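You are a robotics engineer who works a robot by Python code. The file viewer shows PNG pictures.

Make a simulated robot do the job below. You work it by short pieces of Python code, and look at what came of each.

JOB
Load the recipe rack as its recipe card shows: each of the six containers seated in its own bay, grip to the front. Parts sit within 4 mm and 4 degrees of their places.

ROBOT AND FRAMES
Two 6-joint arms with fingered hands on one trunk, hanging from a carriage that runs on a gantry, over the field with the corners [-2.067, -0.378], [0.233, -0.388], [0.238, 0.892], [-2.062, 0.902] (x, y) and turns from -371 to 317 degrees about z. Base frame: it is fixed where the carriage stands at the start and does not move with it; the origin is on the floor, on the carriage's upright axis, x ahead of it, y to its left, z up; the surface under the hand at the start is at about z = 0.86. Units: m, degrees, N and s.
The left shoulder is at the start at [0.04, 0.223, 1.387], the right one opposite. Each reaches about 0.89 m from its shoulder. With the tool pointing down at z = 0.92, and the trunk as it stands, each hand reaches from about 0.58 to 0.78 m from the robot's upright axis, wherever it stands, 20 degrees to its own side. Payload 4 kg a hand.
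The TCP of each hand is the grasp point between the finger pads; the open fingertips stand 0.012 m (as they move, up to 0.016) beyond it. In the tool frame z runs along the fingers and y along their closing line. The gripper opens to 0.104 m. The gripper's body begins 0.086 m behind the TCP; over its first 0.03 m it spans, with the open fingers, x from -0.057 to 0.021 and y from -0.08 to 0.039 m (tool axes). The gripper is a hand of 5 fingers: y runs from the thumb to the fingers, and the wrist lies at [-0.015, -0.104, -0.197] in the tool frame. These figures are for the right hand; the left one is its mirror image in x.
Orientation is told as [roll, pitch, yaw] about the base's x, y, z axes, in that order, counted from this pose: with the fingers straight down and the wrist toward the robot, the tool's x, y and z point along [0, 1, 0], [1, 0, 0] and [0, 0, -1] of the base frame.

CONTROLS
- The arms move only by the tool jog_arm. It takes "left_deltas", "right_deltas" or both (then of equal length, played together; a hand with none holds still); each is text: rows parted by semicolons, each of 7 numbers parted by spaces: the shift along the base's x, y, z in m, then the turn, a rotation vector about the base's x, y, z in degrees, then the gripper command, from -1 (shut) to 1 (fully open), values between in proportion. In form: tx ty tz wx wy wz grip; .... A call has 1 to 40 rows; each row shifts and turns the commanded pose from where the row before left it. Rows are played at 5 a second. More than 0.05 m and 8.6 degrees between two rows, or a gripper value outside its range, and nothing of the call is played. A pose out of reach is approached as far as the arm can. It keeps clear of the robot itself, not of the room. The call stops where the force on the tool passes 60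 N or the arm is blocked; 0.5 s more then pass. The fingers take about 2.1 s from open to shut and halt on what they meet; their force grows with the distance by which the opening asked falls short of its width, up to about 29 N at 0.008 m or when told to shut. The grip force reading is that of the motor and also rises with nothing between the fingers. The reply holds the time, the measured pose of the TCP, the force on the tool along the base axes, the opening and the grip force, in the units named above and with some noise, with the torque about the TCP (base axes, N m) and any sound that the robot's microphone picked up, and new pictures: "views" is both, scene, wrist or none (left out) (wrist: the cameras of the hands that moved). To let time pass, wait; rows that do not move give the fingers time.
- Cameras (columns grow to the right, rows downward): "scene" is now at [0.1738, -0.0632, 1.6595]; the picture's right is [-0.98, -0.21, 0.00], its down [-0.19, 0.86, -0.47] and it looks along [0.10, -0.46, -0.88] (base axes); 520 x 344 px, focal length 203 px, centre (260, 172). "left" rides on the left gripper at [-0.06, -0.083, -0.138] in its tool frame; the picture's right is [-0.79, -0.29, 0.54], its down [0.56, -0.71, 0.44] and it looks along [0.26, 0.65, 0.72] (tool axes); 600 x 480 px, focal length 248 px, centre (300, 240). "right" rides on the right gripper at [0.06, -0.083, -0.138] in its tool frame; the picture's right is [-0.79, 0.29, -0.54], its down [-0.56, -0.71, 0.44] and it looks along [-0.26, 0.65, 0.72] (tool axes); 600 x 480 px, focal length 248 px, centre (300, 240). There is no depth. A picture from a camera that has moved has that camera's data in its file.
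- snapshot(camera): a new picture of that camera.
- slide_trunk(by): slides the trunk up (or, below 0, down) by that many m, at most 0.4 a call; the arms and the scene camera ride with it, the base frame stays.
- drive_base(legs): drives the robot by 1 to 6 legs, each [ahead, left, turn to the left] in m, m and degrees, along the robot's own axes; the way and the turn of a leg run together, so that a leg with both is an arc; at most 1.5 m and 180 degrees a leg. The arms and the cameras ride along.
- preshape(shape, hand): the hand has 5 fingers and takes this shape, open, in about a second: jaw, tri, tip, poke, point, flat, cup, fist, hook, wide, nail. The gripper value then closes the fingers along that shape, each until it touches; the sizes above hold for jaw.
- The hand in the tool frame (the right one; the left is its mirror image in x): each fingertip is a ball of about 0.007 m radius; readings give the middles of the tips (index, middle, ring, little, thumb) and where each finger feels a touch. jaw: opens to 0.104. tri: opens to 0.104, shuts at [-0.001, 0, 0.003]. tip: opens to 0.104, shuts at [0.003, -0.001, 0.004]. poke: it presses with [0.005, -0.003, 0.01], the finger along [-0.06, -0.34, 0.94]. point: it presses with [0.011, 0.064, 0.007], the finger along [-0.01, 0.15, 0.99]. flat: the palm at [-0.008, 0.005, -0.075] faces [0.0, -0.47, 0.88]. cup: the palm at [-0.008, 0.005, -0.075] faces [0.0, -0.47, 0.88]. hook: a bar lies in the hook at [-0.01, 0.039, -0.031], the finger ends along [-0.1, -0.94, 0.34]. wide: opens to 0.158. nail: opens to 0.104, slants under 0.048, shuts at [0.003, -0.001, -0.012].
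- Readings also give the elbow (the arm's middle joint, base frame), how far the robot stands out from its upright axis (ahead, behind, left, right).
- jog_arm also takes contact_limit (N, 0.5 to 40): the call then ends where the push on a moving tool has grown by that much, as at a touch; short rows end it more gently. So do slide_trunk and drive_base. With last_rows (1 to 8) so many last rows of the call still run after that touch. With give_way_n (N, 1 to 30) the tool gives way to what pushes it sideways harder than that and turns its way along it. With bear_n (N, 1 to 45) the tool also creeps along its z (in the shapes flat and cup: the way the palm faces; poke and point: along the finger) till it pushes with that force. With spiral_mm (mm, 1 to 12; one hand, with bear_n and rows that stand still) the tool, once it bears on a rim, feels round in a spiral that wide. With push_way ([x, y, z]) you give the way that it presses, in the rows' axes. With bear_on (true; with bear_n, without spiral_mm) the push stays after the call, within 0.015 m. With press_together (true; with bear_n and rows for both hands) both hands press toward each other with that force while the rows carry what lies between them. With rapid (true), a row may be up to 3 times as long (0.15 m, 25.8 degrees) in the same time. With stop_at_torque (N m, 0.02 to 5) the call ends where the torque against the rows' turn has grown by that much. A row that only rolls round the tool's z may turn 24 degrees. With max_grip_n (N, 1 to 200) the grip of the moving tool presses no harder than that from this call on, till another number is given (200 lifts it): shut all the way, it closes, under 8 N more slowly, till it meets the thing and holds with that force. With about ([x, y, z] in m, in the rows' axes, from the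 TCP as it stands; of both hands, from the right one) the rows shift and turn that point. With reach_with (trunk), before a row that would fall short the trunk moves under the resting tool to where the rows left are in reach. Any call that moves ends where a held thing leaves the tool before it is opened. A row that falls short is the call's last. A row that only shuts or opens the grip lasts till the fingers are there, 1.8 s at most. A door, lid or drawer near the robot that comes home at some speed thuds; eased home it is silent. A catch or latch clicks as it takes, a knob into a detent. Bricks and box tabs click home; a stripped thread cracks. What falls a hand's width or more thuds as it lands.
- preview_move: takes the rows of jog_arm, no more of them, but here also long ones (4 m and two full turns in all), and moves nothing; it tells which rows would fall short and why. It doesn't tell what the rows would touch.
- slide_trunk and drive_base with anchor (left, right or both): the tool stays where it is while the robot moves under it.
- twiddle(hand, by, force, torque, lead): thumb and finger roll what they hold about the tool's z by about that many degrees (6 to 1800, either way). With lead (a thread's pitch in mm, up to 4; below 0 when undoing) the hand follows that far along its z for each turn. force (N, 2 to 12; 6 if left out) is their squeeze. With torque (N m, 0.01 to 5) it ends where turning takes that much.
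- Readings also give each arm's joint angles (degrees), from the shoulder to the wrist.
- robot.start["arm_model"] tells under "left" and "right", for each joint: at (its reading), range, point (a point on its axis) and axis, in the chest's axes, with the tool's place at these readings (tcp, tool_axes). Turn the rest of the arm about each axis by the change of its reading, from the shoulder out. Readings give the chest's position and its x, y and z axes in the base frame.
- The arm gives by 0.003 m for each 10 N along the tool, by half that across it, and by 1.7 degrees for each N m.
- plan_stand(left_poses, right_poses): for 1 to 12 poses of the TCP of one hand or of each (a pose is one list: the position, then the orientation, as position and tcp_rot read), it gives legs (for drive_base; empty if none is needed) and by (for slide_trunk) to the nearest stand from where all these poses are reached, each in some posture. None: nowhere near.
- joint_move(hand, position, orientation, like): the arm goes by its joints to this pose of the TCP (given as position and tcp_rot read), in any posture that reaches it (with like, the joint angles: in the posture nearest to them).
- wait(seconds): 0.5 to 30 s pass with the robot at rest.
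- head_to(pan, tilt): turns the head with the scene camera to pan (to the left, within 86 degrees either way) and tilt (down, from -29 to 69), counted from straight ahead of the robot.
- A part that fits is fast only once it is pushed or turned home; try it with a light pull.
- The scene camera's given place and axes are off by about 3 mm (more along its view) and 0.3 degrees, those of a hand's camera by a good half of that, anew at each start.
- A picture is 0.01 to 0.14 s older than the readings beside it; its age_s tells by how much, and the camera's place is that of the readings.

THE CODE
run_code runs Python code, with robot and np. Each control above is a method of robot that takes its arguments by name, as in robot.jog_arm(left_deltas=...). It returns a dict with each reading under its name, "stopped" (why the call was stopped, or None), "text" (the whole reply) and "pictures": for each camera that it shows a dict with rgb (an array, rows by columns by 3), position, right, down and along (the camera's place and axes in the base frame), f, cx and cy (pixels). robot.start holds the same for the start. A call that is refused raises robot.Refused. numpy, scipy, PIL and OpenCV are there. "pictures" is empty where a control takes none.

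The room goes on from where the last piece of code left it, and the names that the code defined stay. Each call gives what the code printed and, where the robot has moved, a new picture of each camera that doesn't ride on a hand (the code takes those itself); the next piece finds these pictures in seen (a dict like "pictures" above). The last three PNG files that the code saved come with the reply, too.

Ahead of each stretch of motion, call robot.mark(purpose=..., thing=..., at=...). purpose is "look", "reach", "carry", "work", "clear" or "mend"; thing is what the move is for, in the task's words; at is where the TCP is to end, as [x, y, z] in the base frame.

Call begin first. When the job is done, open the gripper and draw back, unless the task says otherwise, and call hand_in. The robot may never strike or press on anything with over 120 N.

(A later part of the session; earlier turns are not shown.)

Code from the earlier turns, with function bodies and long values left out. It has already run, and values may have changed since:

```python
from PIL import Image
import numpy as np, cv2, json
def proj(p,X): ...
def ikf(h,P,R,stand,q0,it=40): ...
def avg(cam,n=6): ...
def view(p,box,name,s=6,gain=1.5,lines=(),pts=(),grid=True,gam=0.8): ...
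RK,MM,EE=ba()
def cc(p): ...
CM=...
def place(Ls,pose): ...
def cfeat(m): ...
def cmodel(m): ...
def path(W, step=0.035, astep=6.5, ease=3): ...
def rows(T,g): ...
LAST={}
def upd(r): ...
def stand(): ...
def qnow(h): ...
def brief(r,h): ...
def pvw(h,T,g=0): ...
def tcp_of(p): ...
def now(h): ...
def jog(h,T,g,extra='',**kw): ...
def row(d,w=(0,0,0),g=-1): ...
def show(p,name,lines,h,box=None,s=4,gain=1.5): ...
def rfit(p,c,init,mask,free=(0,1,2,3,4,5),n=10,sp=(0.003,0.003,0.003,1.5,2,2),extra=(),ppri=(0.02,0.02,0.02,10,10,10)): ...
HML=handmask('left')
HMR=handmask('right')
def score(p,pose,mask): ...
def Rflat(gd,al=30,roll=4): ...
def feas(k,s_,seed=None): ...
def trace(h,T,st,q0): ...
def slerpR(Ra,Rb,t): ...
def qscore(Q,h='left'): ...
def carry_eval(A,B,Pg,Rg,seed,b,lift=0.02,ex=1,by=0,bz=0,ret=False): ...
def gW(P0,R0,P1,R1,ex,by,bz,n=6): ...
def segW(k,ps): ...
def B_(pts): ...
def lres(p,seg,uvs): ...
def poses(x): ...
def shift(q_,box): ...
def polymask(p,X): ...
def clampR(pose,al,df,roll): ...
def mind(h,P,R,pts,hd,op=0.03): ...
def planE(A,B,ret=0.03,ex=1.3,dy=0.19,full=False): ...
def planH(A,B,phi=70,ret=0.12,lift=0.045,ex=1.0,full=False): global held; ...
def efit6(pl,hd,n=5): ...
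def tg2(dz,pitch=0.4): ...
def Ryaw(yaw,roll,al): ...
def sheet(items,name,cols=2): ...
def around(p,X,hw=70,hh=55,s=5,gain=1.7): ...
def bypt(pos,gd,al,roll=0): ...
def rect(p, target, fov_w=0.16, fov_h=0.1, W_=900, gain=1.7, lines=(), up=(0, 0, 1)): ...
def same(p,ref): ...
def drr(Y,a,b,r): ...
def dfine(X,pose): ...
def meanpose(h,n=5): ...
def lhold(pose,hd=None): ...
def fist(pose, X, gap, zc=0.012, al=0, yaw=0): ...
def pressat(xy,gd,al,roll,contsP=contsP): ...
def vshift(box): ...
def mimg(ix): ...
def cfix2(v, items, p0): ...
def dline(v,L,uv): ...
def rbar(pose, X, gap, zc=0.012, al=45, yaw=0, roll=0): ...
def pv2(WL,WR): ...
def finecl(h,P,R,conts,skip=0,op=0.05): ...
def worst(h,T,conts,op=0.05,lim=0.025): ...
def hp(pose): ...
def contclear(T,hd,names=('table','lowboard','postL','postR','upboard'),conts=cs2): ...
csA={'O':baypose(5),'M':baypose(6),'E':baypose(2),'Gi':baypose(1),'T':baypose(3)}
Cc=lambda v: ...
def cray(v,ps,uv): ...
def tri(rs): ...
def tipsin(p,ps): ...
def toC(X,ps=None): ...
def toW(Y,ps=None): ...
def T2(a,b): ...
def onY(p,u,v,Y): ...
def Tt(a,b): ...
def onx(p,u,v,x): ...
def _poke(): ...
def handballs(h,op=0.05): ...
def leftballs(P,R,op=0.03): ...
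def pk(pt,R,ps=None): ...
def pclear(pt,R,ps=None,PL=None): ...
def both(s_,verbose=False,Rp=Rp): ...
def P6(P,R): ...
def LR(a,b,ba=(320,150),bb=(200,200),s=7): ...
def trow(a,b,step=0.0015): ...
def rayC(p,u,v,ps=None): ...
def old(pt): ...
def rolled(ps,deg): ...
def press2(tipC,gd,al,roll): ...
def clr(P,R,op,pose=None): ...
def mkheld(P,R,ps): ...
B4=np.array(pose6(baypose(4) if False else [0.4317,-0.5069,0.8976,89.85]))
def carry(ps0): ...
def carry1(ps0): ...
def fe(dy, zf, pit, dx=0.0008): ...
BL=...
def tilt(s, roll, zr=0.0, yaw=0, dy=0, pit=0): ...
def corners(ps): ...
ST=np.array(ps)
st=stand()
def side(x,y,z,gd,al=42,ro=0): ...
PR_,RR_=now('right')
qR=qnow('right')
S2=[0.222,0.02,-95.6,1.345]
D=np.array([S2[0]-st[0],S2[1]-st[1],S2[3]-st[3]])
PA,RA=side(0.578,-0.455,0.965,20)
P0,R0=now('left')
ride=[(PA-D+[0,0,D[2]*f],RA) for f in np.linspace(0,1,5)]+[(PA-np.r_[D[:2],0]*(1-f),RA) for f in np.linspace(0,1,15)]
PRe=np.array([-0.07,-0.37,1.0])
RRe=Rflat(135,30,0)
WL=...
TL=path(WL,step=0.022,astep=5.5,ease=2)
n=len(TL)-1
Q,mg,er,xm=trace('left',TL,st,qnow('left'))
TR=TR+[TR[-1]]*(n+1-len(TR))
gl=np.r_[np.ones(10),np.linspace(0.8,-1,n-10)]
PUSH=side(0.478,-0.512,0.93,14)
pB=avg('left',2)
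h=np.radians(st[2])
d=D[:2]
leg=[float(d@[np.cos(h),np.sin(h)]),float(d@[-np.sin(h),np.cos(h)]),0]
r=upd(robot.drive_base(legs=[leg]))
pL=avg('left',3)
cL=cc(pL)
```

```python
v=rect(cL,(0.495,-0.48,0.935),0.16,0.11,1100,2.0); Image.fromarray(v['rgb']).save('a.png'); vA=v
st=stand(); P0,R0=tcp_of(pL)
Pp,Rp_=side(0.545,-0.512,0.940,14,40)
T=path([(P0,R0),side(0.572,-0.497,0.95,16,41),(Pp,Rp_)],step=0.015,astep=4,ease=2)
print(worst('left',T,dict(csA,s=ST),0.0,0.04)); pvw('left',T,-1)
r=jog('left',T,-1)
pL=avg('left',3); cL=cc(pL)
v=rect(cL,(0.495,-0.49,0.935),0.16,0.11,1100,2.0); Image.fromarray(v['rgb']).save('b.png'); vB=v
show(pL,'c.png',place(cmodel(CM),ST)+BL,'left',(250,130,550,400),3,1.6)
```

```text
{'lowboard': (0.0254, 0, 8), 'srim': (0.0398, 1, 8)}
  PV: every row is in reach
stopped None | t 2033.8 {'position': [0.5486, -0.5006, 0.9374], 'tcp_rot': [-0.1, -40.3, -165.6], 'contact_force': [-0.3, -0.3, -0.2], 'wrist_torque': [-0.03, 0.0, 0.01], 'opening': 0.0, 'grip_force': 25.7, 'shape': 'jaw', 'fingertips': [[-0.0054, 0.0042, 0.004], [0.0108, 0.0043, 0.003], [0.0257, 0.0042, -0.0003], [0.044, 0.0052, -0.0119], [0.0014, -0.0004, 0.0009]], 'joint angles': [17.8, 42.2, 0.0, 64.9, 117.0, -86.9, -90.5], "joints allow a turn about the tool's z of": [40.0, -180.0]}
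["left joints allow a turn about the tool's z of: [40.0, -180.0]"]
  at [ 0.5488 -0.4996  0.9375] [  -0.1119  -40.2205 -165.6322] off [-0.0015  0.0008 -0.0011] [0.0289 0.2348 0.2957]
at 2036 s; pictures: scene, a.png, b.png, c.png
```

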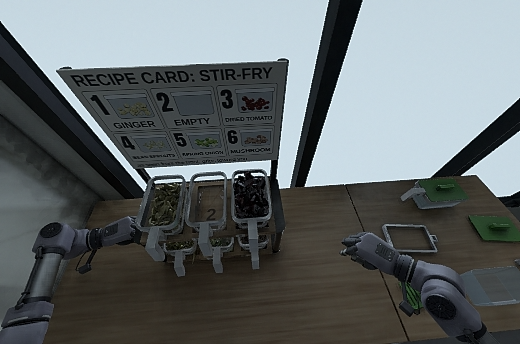

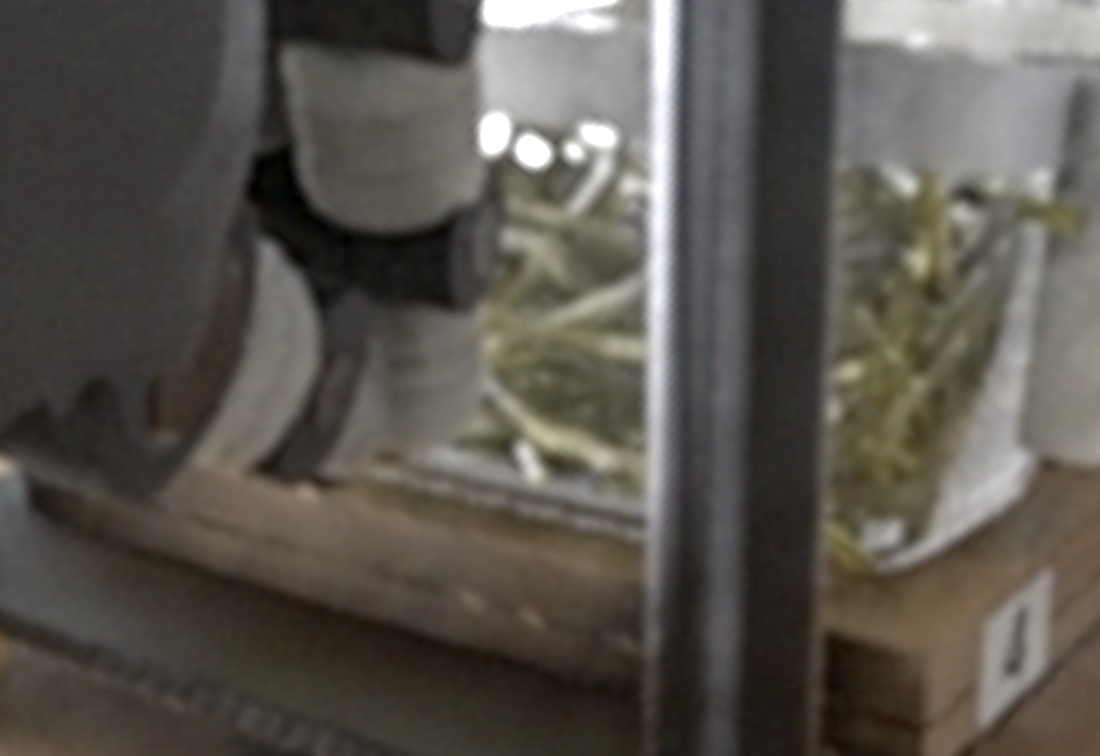

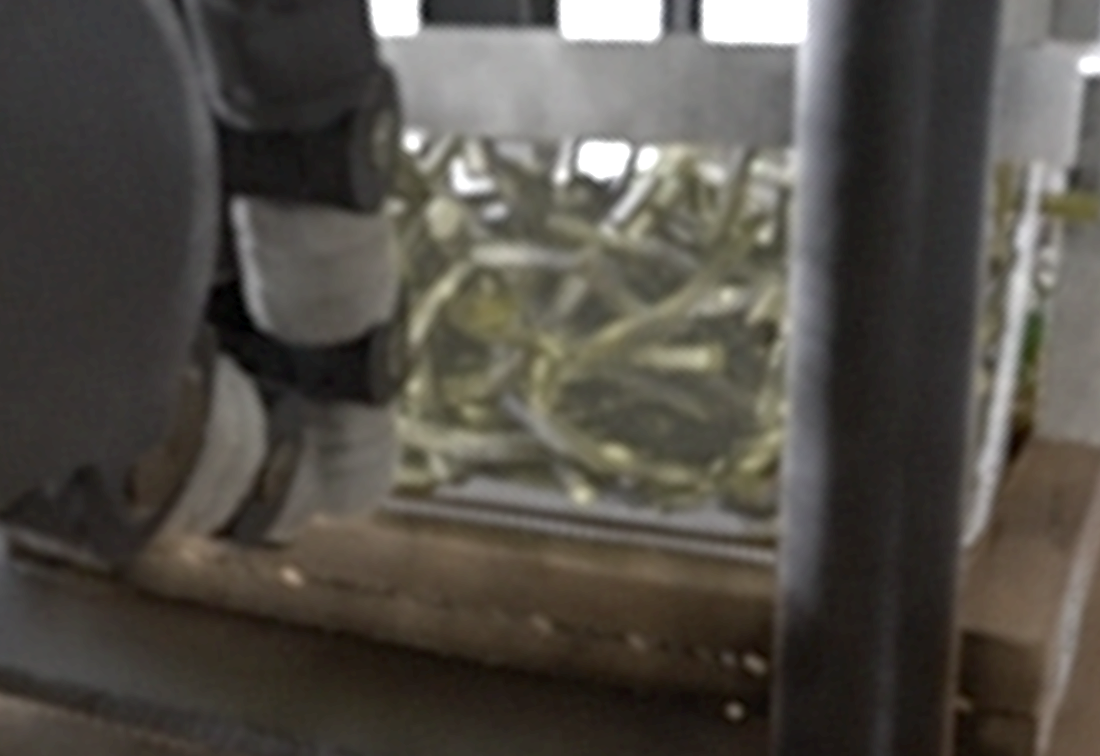

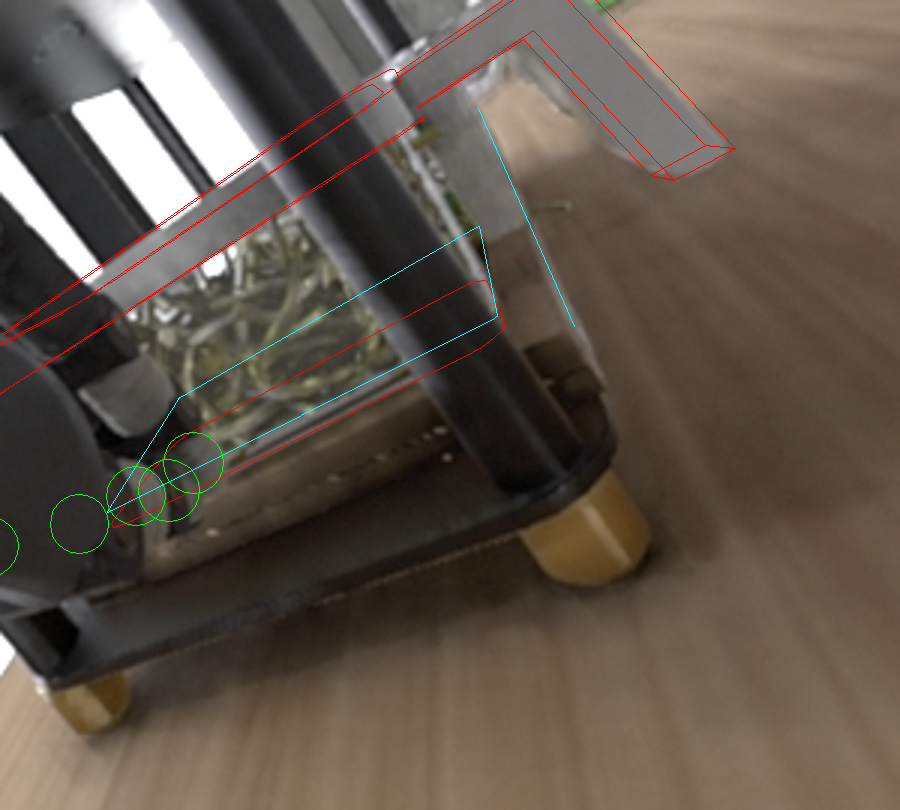

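```python
P0,R0=tcp_of(pL); tm=P0+R0@np.array([0.0108,0.0043,0.003]); print(tm)
d=np.array([0.508,-0.505,0.9245])-tm
T=path([(P0,R0),(P0+d*[0.5,0.9,0.8],R0),(P0+d,R0)],step=0.01,astep=4,ease=2)
print(worst('left',T+[(P0+d+[-0.028,0,0],R0)],csA,0.0,0.03))
r=upd(robot.jog_arm(left_deltas=rows(T,-1),contact_limit=16)); brief(r,'left')
assert r['stopped'] is None
r=upd(robot.jog_arm(left_deltas='; '.join([row((-0.0015,0,0))]*19+[row((0,0,0))]*2),contact_limit=16)); brief(r,'left')
pL=avg('left',2); cL=cc(pL); P0,R0=tcp_of(pL); print(np.array(r['left_fingertips'])@R0.T+P0)
v=rect(cL,(0.49,-0.47,0.935),0.18,0.12,1100,2.0); Image.fromarray(v['rgb']).save('b.png')
show(pL,'c.png',place(cmodel(CM),ST)+BL,'left',(250,80,600,400),3,1.6)
```

```text
[ 0.5464 -0.5115  0.9381]
{'lowboard': (-0.0018, 24, 7), 'postL': (0.0206, 28, 8)}
stopped None | t 2043.1 {'position': [0.5107, -0.4946, 0.9243], 'tcp_rot': [-0.1, -40.3, -165.6], 'contact_force': [0.4, -0.5, -1.0], 'wrist_torque': [0.03, 0.01, -0.01], 'opening': 0.0, 'grip_force': 25.8, 'shape': 'jaw', 'fingertips': [[-0.0058, 0.0023, 0.0037], [0.0101, 0.0049, 0.0041], [0.0263, 0.0005, -0.0002], [0.0418, 0.0002, -0.0122], [0.0028, -0.0006, 0.0013]], 'joint angles': [14.1, 39.3, 0.0, 71.3, 115.1, -82.3, -88.8], "joints allow a turn about the tool's z of": [40.0, -180.0]}
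["left joints allow a turn about the tool's z of: [40.0, -180.0]"]
stopped None | t 2047.8 {'position': [0.4887, -0.4972, 0.9267], 'tcp_rot': [0.0, -40.3, -165.3], 'contact_force': [12.0, -4.0, 2.0], 'mean force': [11.88, -3.44, 2.42], 'wrist_torque': [0.03, 0.23, 0.15], 'opening': 0.0, 'grip_force': 26.1, 'shape': 'jaw', 'fingertips': [[-0.0058, 0.0023, 0.0037], [0.0095, 0.0037, 0.0035], [0.0263, 0.0005, -0.0002], [0.0418, 0.0002, -0.0122], [0.0019, -0.0008, 0.0014]], 'touch': [None, [0.0083, 0.0231, -0.0014], None, None, None], 'joint angles': [12.5, 37.6, 0.0, 76.1, 113.4, -79.2, -85.9], "joints allow a turn about the tool's z of": [50.0, -170.0]}
["left joints allow a turn about the tool's z of: [50.0, -170.0]"]
[[ 0.4832 -0.4909  0.9249]
 [ 0.4862 -0.5059  0.926 ]
 [ 0.4952 -0.5209  0.9267]
 [ 0.5069 -0.5339  0.9357]
 [ 0.4889 -0.4973  0.9247]]
at 2049 s; pictures: scene, b.png, c.png
```

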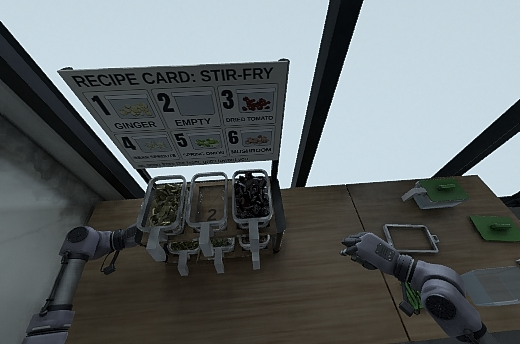

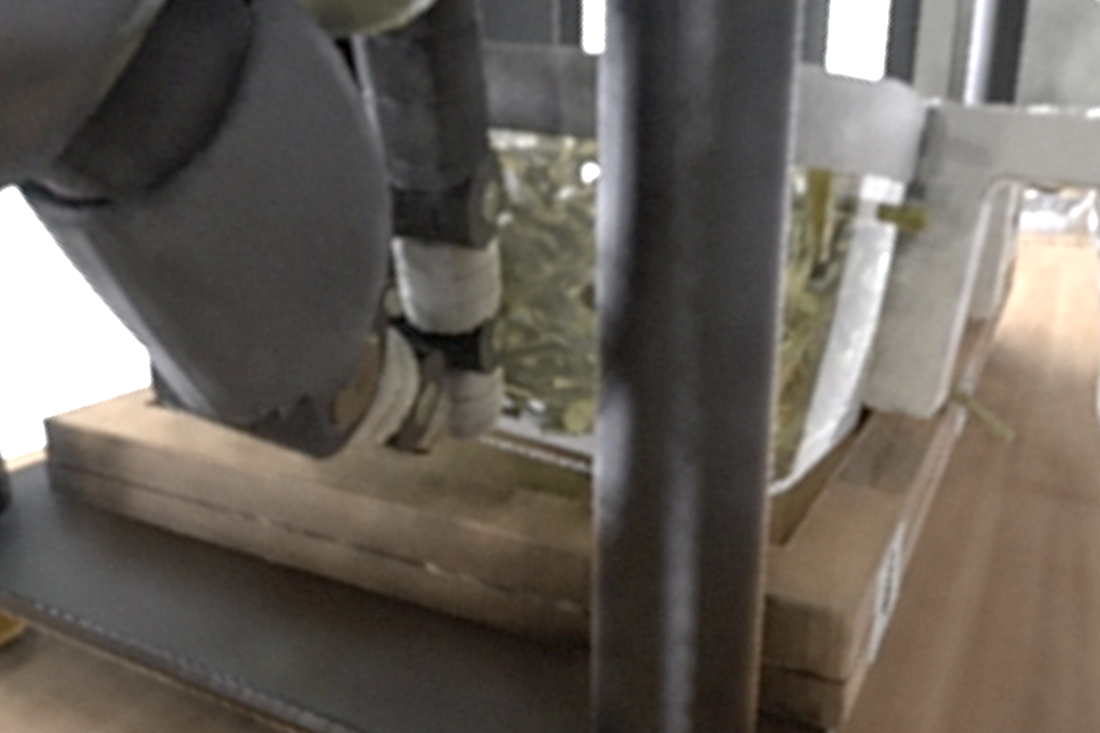

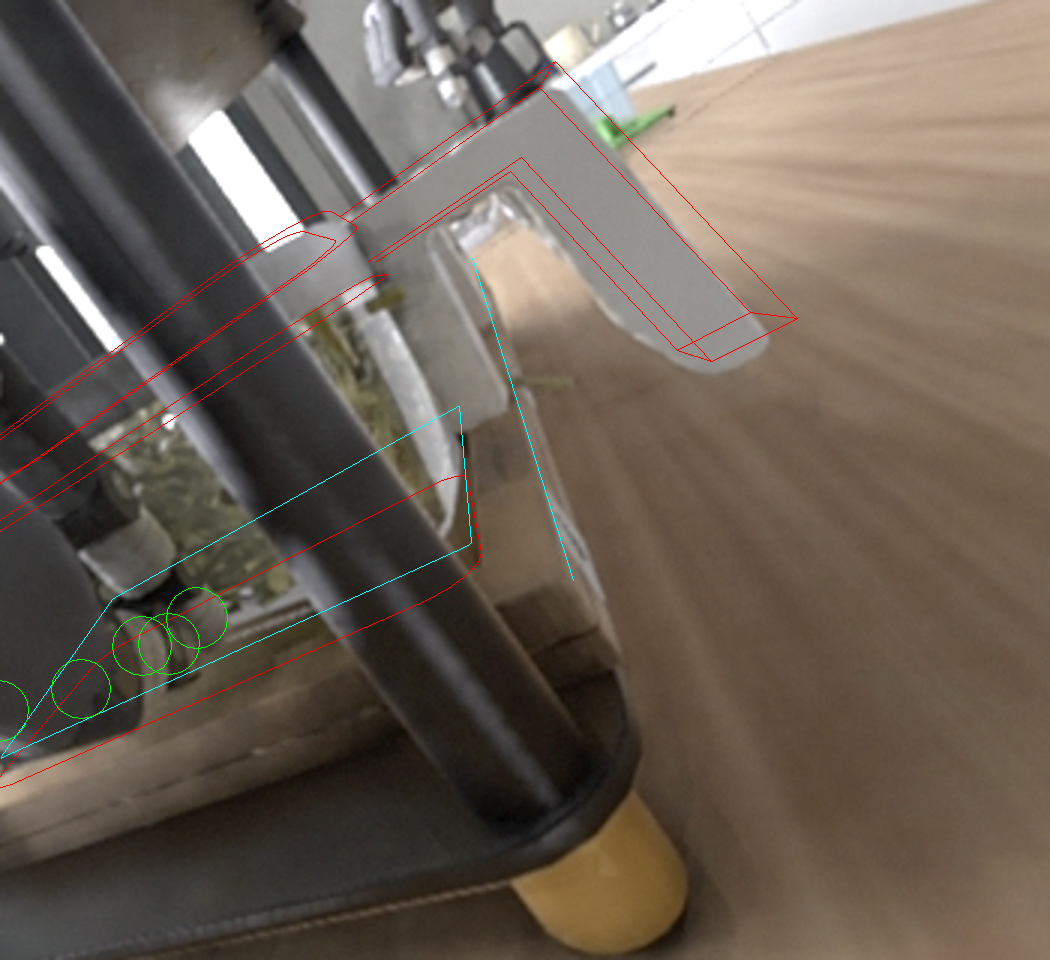

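```python
def postmask(p,base=HML):
    m=base.copy().astype(np.uint8)
    X=np.array([[0.514+dx,-0.432+dy,z] for dx in (-0.0125,0.0125) for dy in (-0.0125,0.0125) for z in (0.88,1.08)])
    cv2.fillConvexPoly(m,cv2.convexHull(proj(p,X).astype(np.int32)),1); return m.astype(bool)
pL=avg('left',3); cL=cc(pL); mk=postmask(cL)
ps=np.array(rfit(cL,'sprout',tilt(0.005,-9,0.0,2,-0.001),mk,n=24,sp=(0.004,0.002,0.002,2,1.2,2.5),ppri=(0.008,0.005,0.004,4,3,4))); corners(ps)
show(pL,'a.png',place(cmodel(CM),ps)+BL,'left',(250,80,600,400),3,1.6)
pR=avg('right',3); cR=cc(pR); v=rect(cR,(0.35,-0.44,0.95),0.35,0.2,1100,1.6,place(cmodel(CM),ps)); Image.fromarray(v['rgb']).save('b.png')
pS=avg('scene',4); view(pS,(130,220,280,290),'c.png',8,1.8)
r=upd(robot.wait(seconds=1)); print(r['left_mean force'],r['left_touch'])
```

```text
fit sprout [ 0.4551 -0.5104  0.9093 94.1443  4.483  -5.4755] score 14
FR FL BR BL [array([18.4, -7.3,  2.1]), array([17.7, -0.5, 10.1]), array([29. , -6.5, 13.2]), array([28.3,  0.4, 21.2])]
[12.17, -2.6, 2.79] [None, [0.008, 0.0228, -0.0019], None, None, None]
at 2065 s; pictures: scene, a.png, b.png, c.png
```

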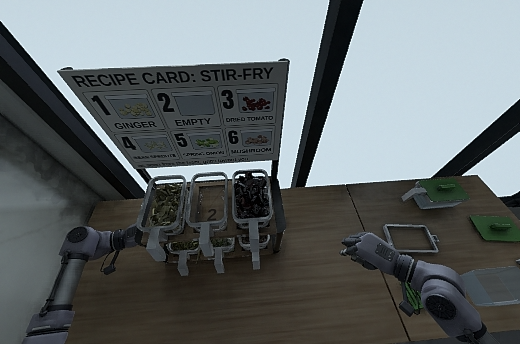

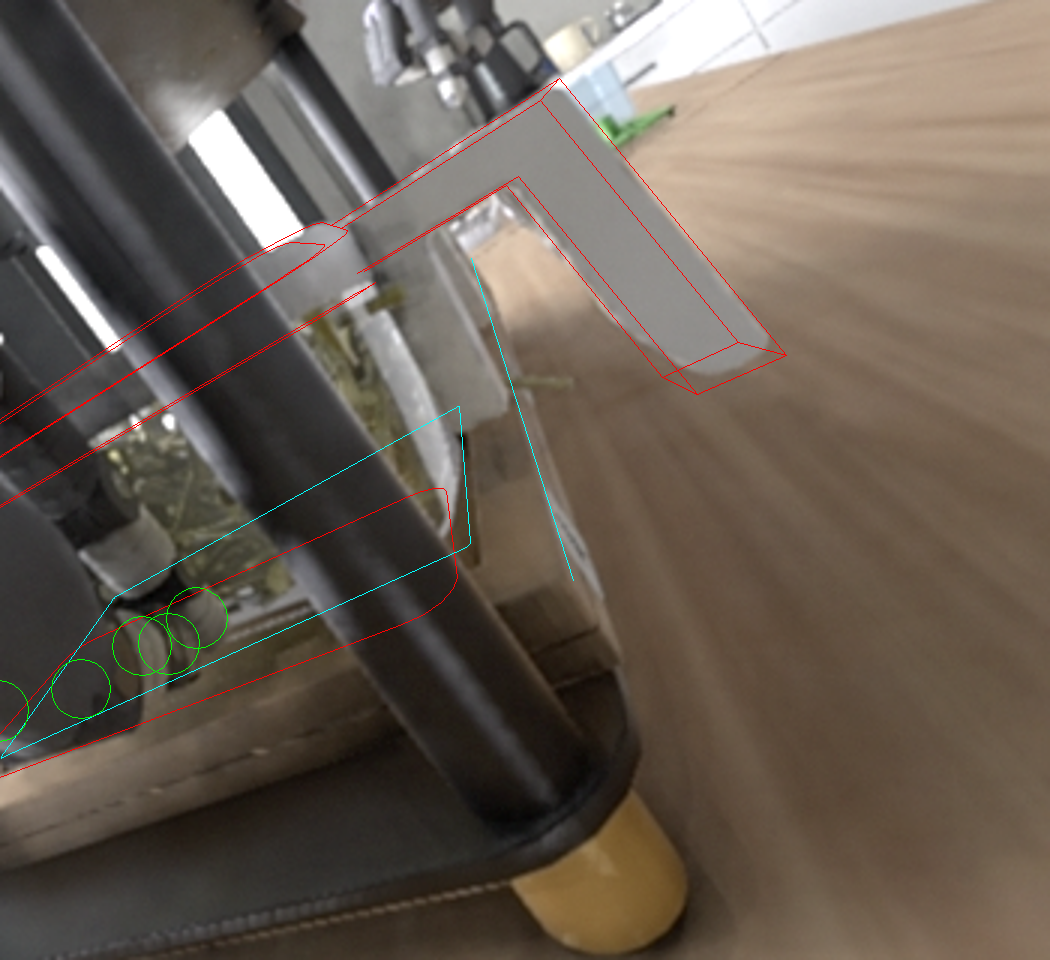

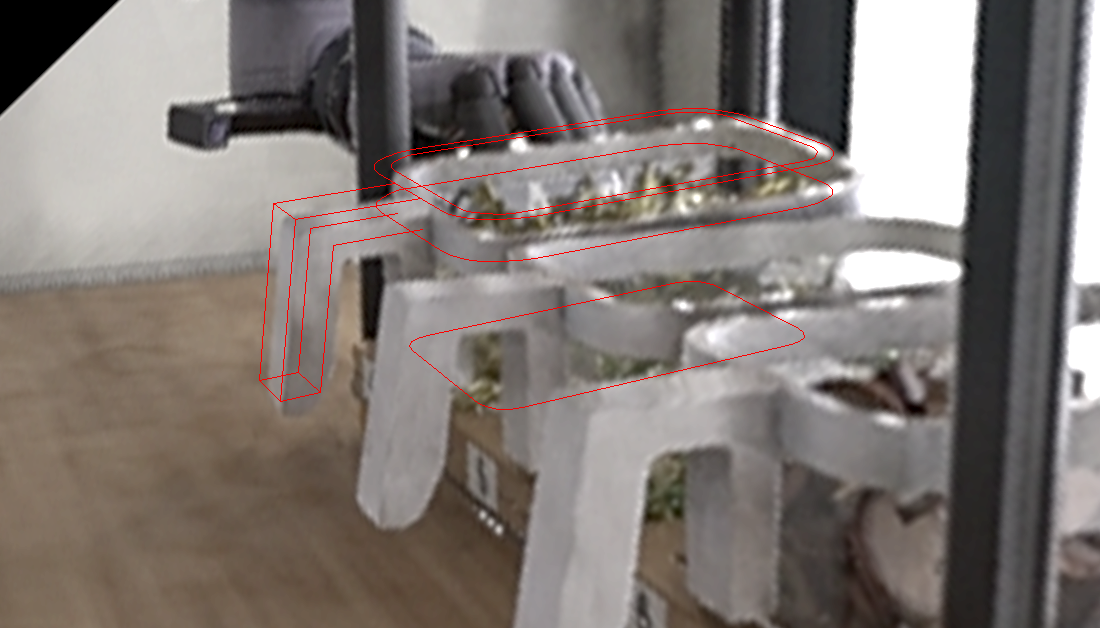

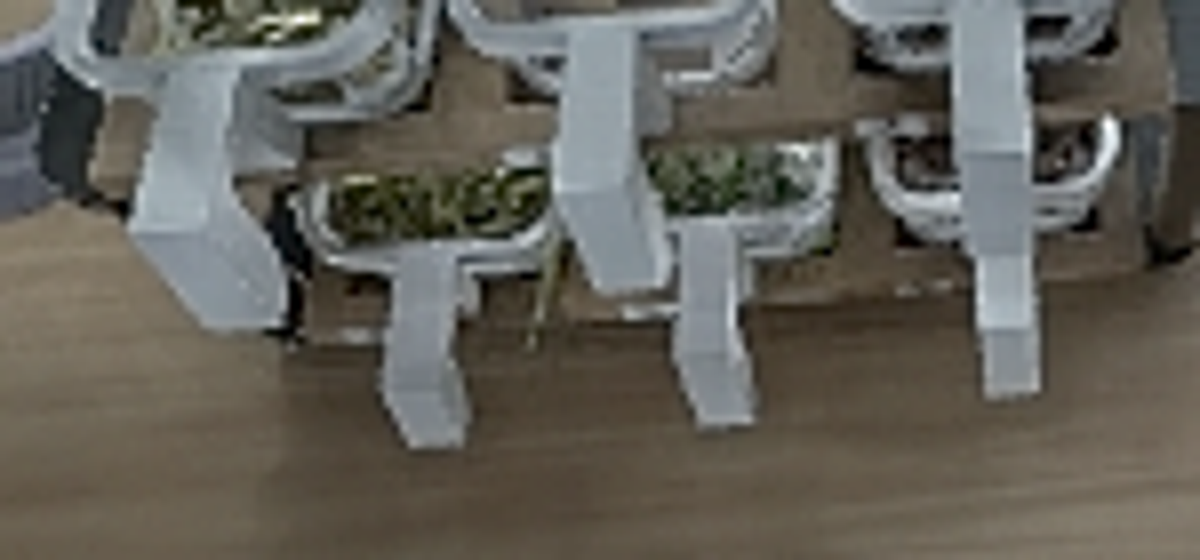

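```python
def contmask(p,poses,base=None):
    m=np.zeros(p['rgb'].shape[:2],np.uint8) if base is None else base.copy().astype(np.uint8)
    for q in poses:
        F=cfeat(CM); 
        for pts in (np.r_[F['ot'],F['ob'],F['bot']],np.r_[F['bar+'],F['bar-'],F['barb+'],F['barb-']],np.r_[F['out+'],F['out-'],F['pin+'],F['pin-']]):
            X=place([pts],q)[0]; cv2.fillConvexPoly(m,cv2.convexHull(proj(p,X).astype(np.int32)),1)
    return m.astype(bool)
mR=contmask(cR,[csA['O'],csA['M']],HMR)
best=[]
rs_=np.random.RandomState(0)
for i in range(500):
    p_=tilt(0.005,-9,0.002,2,-0.001,2)+rs_.randn(6)*[0.004,0.002,0.003,2.5,2,2.5]
    best.append((score(cL,p_,mk)+score(cR,p_,mR),p_))
best.sort(key=lambda x:-x[0]); fits=[]
for sc,p_ in best[:6]:
    f=np.array(rfit(cL,'sprout',p_,mk,n=2,sp=(0.001,0.001,0.001,0.7,0.7,0.7),extra=[(cR,'sprout',mR)],ppri=(0.006,0.004,0.004,3,3,3))); fits.append((score(cL,f,mk)+score(cR,f,mR),f))
ps=max(fits,key=lambda x:x[0])[1]; corners(ps)
P0,R0=tcp_of(pL); print('touch in container',toC(P0+R0@np.array([0.008,0.0228,-0.0019]),ps))
show(pL,'a.png',place(cmodel(CM),ps)+BL,'left',(250,80,600,400),3,1.6)
v=rect(cR,(0.35,-0.44,0.95),0.35,0.2,1100,1.6,place(cmodel(CM),ps)+[(L,(0,255,0)) for L in place(cmodel(CM),csA['O'])]); Image.fromarray(v['rgb']).save('b.png')
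view(cc(pS) if 'scene' in MM else pS,(130,220,280,290),'c.png',8,1.8,place(cmodel(CM),ps)+[(L,(0,255,0)) for L in place(cmodel(CM),csA['O'])])
```

```text
fit sprout [ 0.4267 -0.5077  0.9078 90.4459  4.1068 -6.2632] score 51
  fit sprout [ 0.4272 -0.5079  0.9078 90.3401  4.0968 -6.4099] score 51
  fit sprout [ 0.4276 -0.508   0.9079 90.2904  4.094  -6.6852] score 49
  fit sprout [ 0.4328 -0.51    0.9073 89.8276  3.8126 -7.1188] score 44
  fit sprout [ 0.4326 -0.51    0.9073 89.2713  3.7742 -7.2604] score 45
  fit sprout [ 0.4319 -0.51    0.9073 89.142   3.8012 -7.2675] score 45
FR FL BR BL [array([-5.5, -1.8,  0.6]), array([-6. , -0.3,  9.7]), array([-4. , -1.4, 10.8]), array([-4.5,  0.1, 19.9])]
touch in container [-0.0023 -0.0519  0.0291]
at 2065 s; pictures: a.png, b.png, c.png
```

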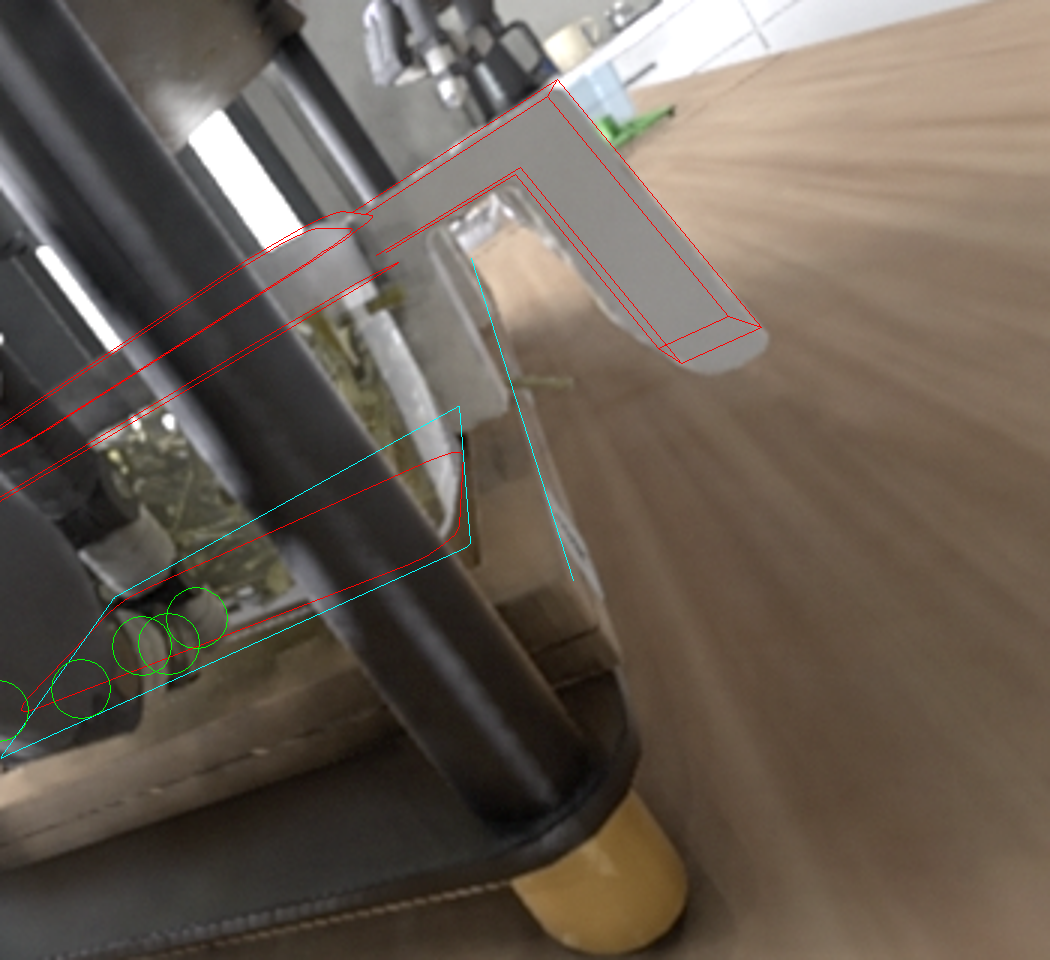

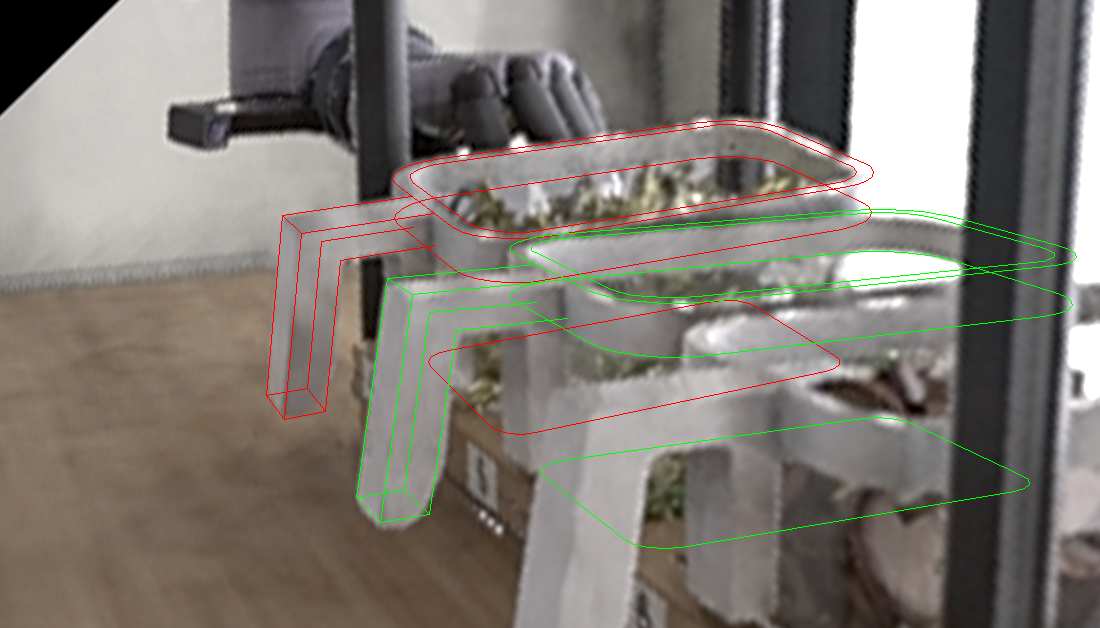

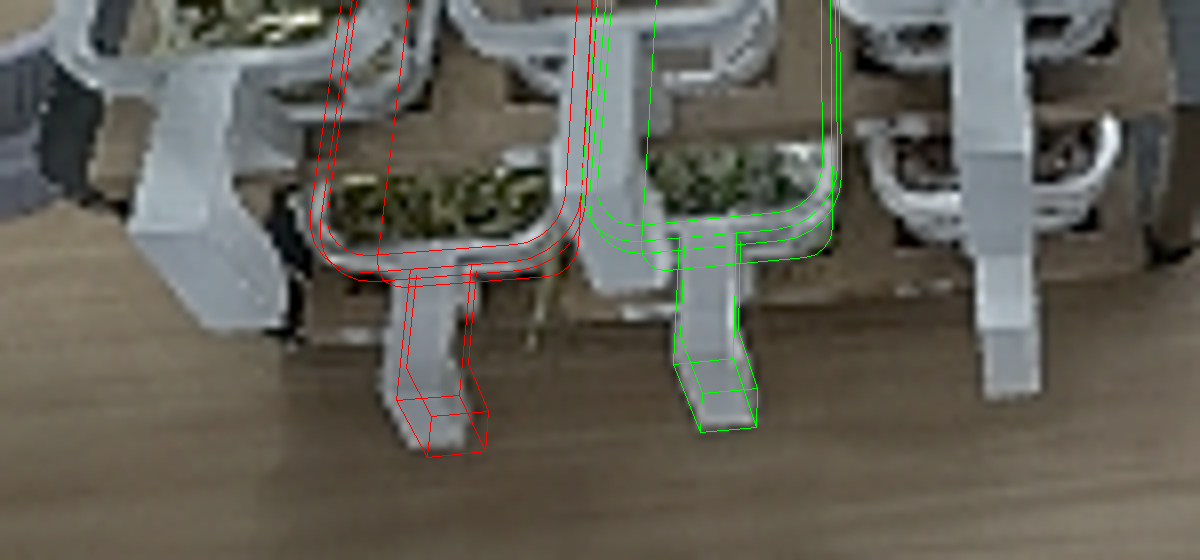

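```python
for i in range(4):
    r=upd(robot.jog_arm(left_deltas='; '.join([row((0.001,0,-0.0008))]*2+[row((0,0,0))]*3))); print(r['t'],r['left_position'],r.get('left_mean force'),r.get('left_touch'),[l for l in r['text'].split('\n') if 'sound' in l or 'heard' in l])
    if r['left_mean force'][0]<1.5: break
pL=avg('left',2); cL=cc(pL); mk=postmask(cL); pR=avg('right',3); cR=cc(pR); pS=avg('scene',3)
show(pL,'a.png',place(cmodel(CM),B4)+BL,'left',(250,80,600,400),3,1.6)
v=rect(cR,(0.35,-0.44,0.95),0.35,0.2,1100,1.6,place(cmodel(CM),B4)); Image.fromarray(v['rgb']).save('b.png')
```

```text
2070.7 [0.4897, -0.495, 0.9236] [9.56, -2.86, 2.49] [None, [0.0085, 0.0236, -0.0011], None, None, None] []
2072.2 [0.4918, -0.4952, 0.9223] [8.22, -2.24, 2.09] [None, [0.0081, 0.0241, -0.0015], None, None, None] []
2073.6 [0.4922, -0.4957, 0.9205] [6.06, -2.17, 1.42] [None, [0.0084, 0.0245, -0.001], None, None, None] []
2075.1 [0.4928, -0.4953, 0.9195] [4.85, -1.6, 2.02] [None, [0.0074, 0.025, -0.001], None, None, None] []
at 2080 s; pictures: scene, a.png, b.png
```

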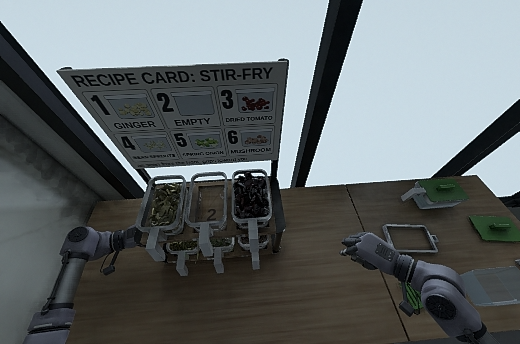

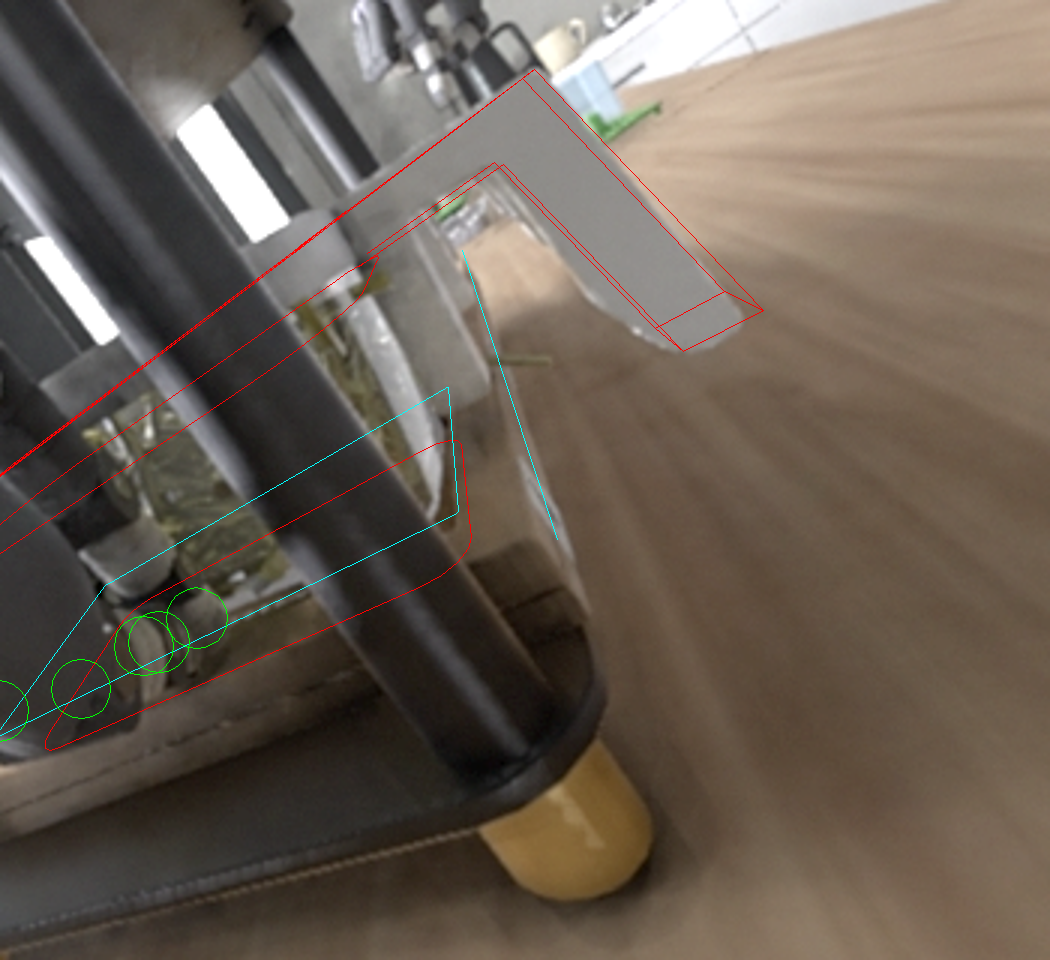

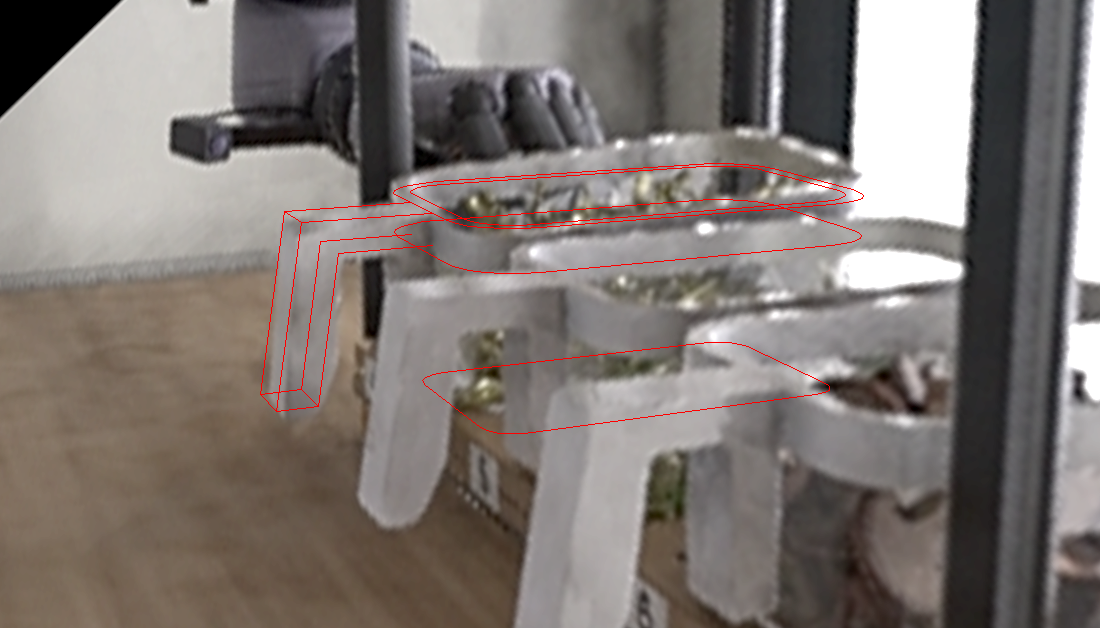

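```python
pl=avg('left',4); pr=avg('right',4); psn=avg('scene',4)
from PIL import Image
Image.fromarray(pl['rgb']).resize((1200,960),Image.LANCZOS).save('l.png')
Image.fromarray(pr['rgb']).resize((1200,960),Image.LANCZOS).save('r.png')
Image.fromarray(psn['rgb']).resize((1300,860),Image.LANCZOS).save('s.png')
print(CM)
print({k:v for k,v in LAST.items() if k.startswith('left')})
```

```text
{'L': np.float64(0.1624637717676797), 'W': np.float64(0.10345280264732096), 'r': np.float64(0.02424306502619288), 'H': np.float64(0.07426080131332052), 'rt': np.float64(0.015155962037711223), 'rw': np.float64(0.006386748673600155), 'hl': np.float64(0.04679253723553966), 'hw': np.float64(0.02259870858276063), 'ht': 0.0115, 'pt': 0.0148, 'sl': 0.011, 'pb': 0.009, 'bl': 0.142, 'bw': 0.084, 'dh': 0.0}
{'left_position': [0.4928, -0.4953, 0.9195], 'left_tcp_rot': [0.0, -40.1, -165.7], 'left_contact_force': [3.9, -1.3, 0.9], 'left_wrist_torque': [0.03, 0.12, 0.06], 'left_opening': 0.0, 'left_grip_force': 26.2, 'left_shape': 'jaw', 'left_fingertips': [[-0.0058, 0.0023, 0.0037], [0.0096, 0.004, 0.0044], [0.0263, 0.0005, -0.0002], [0.0418, 0.0002, -0.0122], [0.0036, 0.0004, 0.0005]], 'left_joint angles': [13.3, 37.3, 0.0, 73.8, 113.0, -80.6, -87.5], 'left_elbow': [0.6397, -0.1539, 1.0875], "left joints allow a turn about the tool's z of": [50.0, -180.0], 'left_mean force': [4.85, -1.6, 2.02], 'left_touch': [None, [0.0074, 0.025, -0.001], None, None, None], 'left_still pressing with': 14}
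at 2090 s; pictures: l.png, r.png, s.png
```

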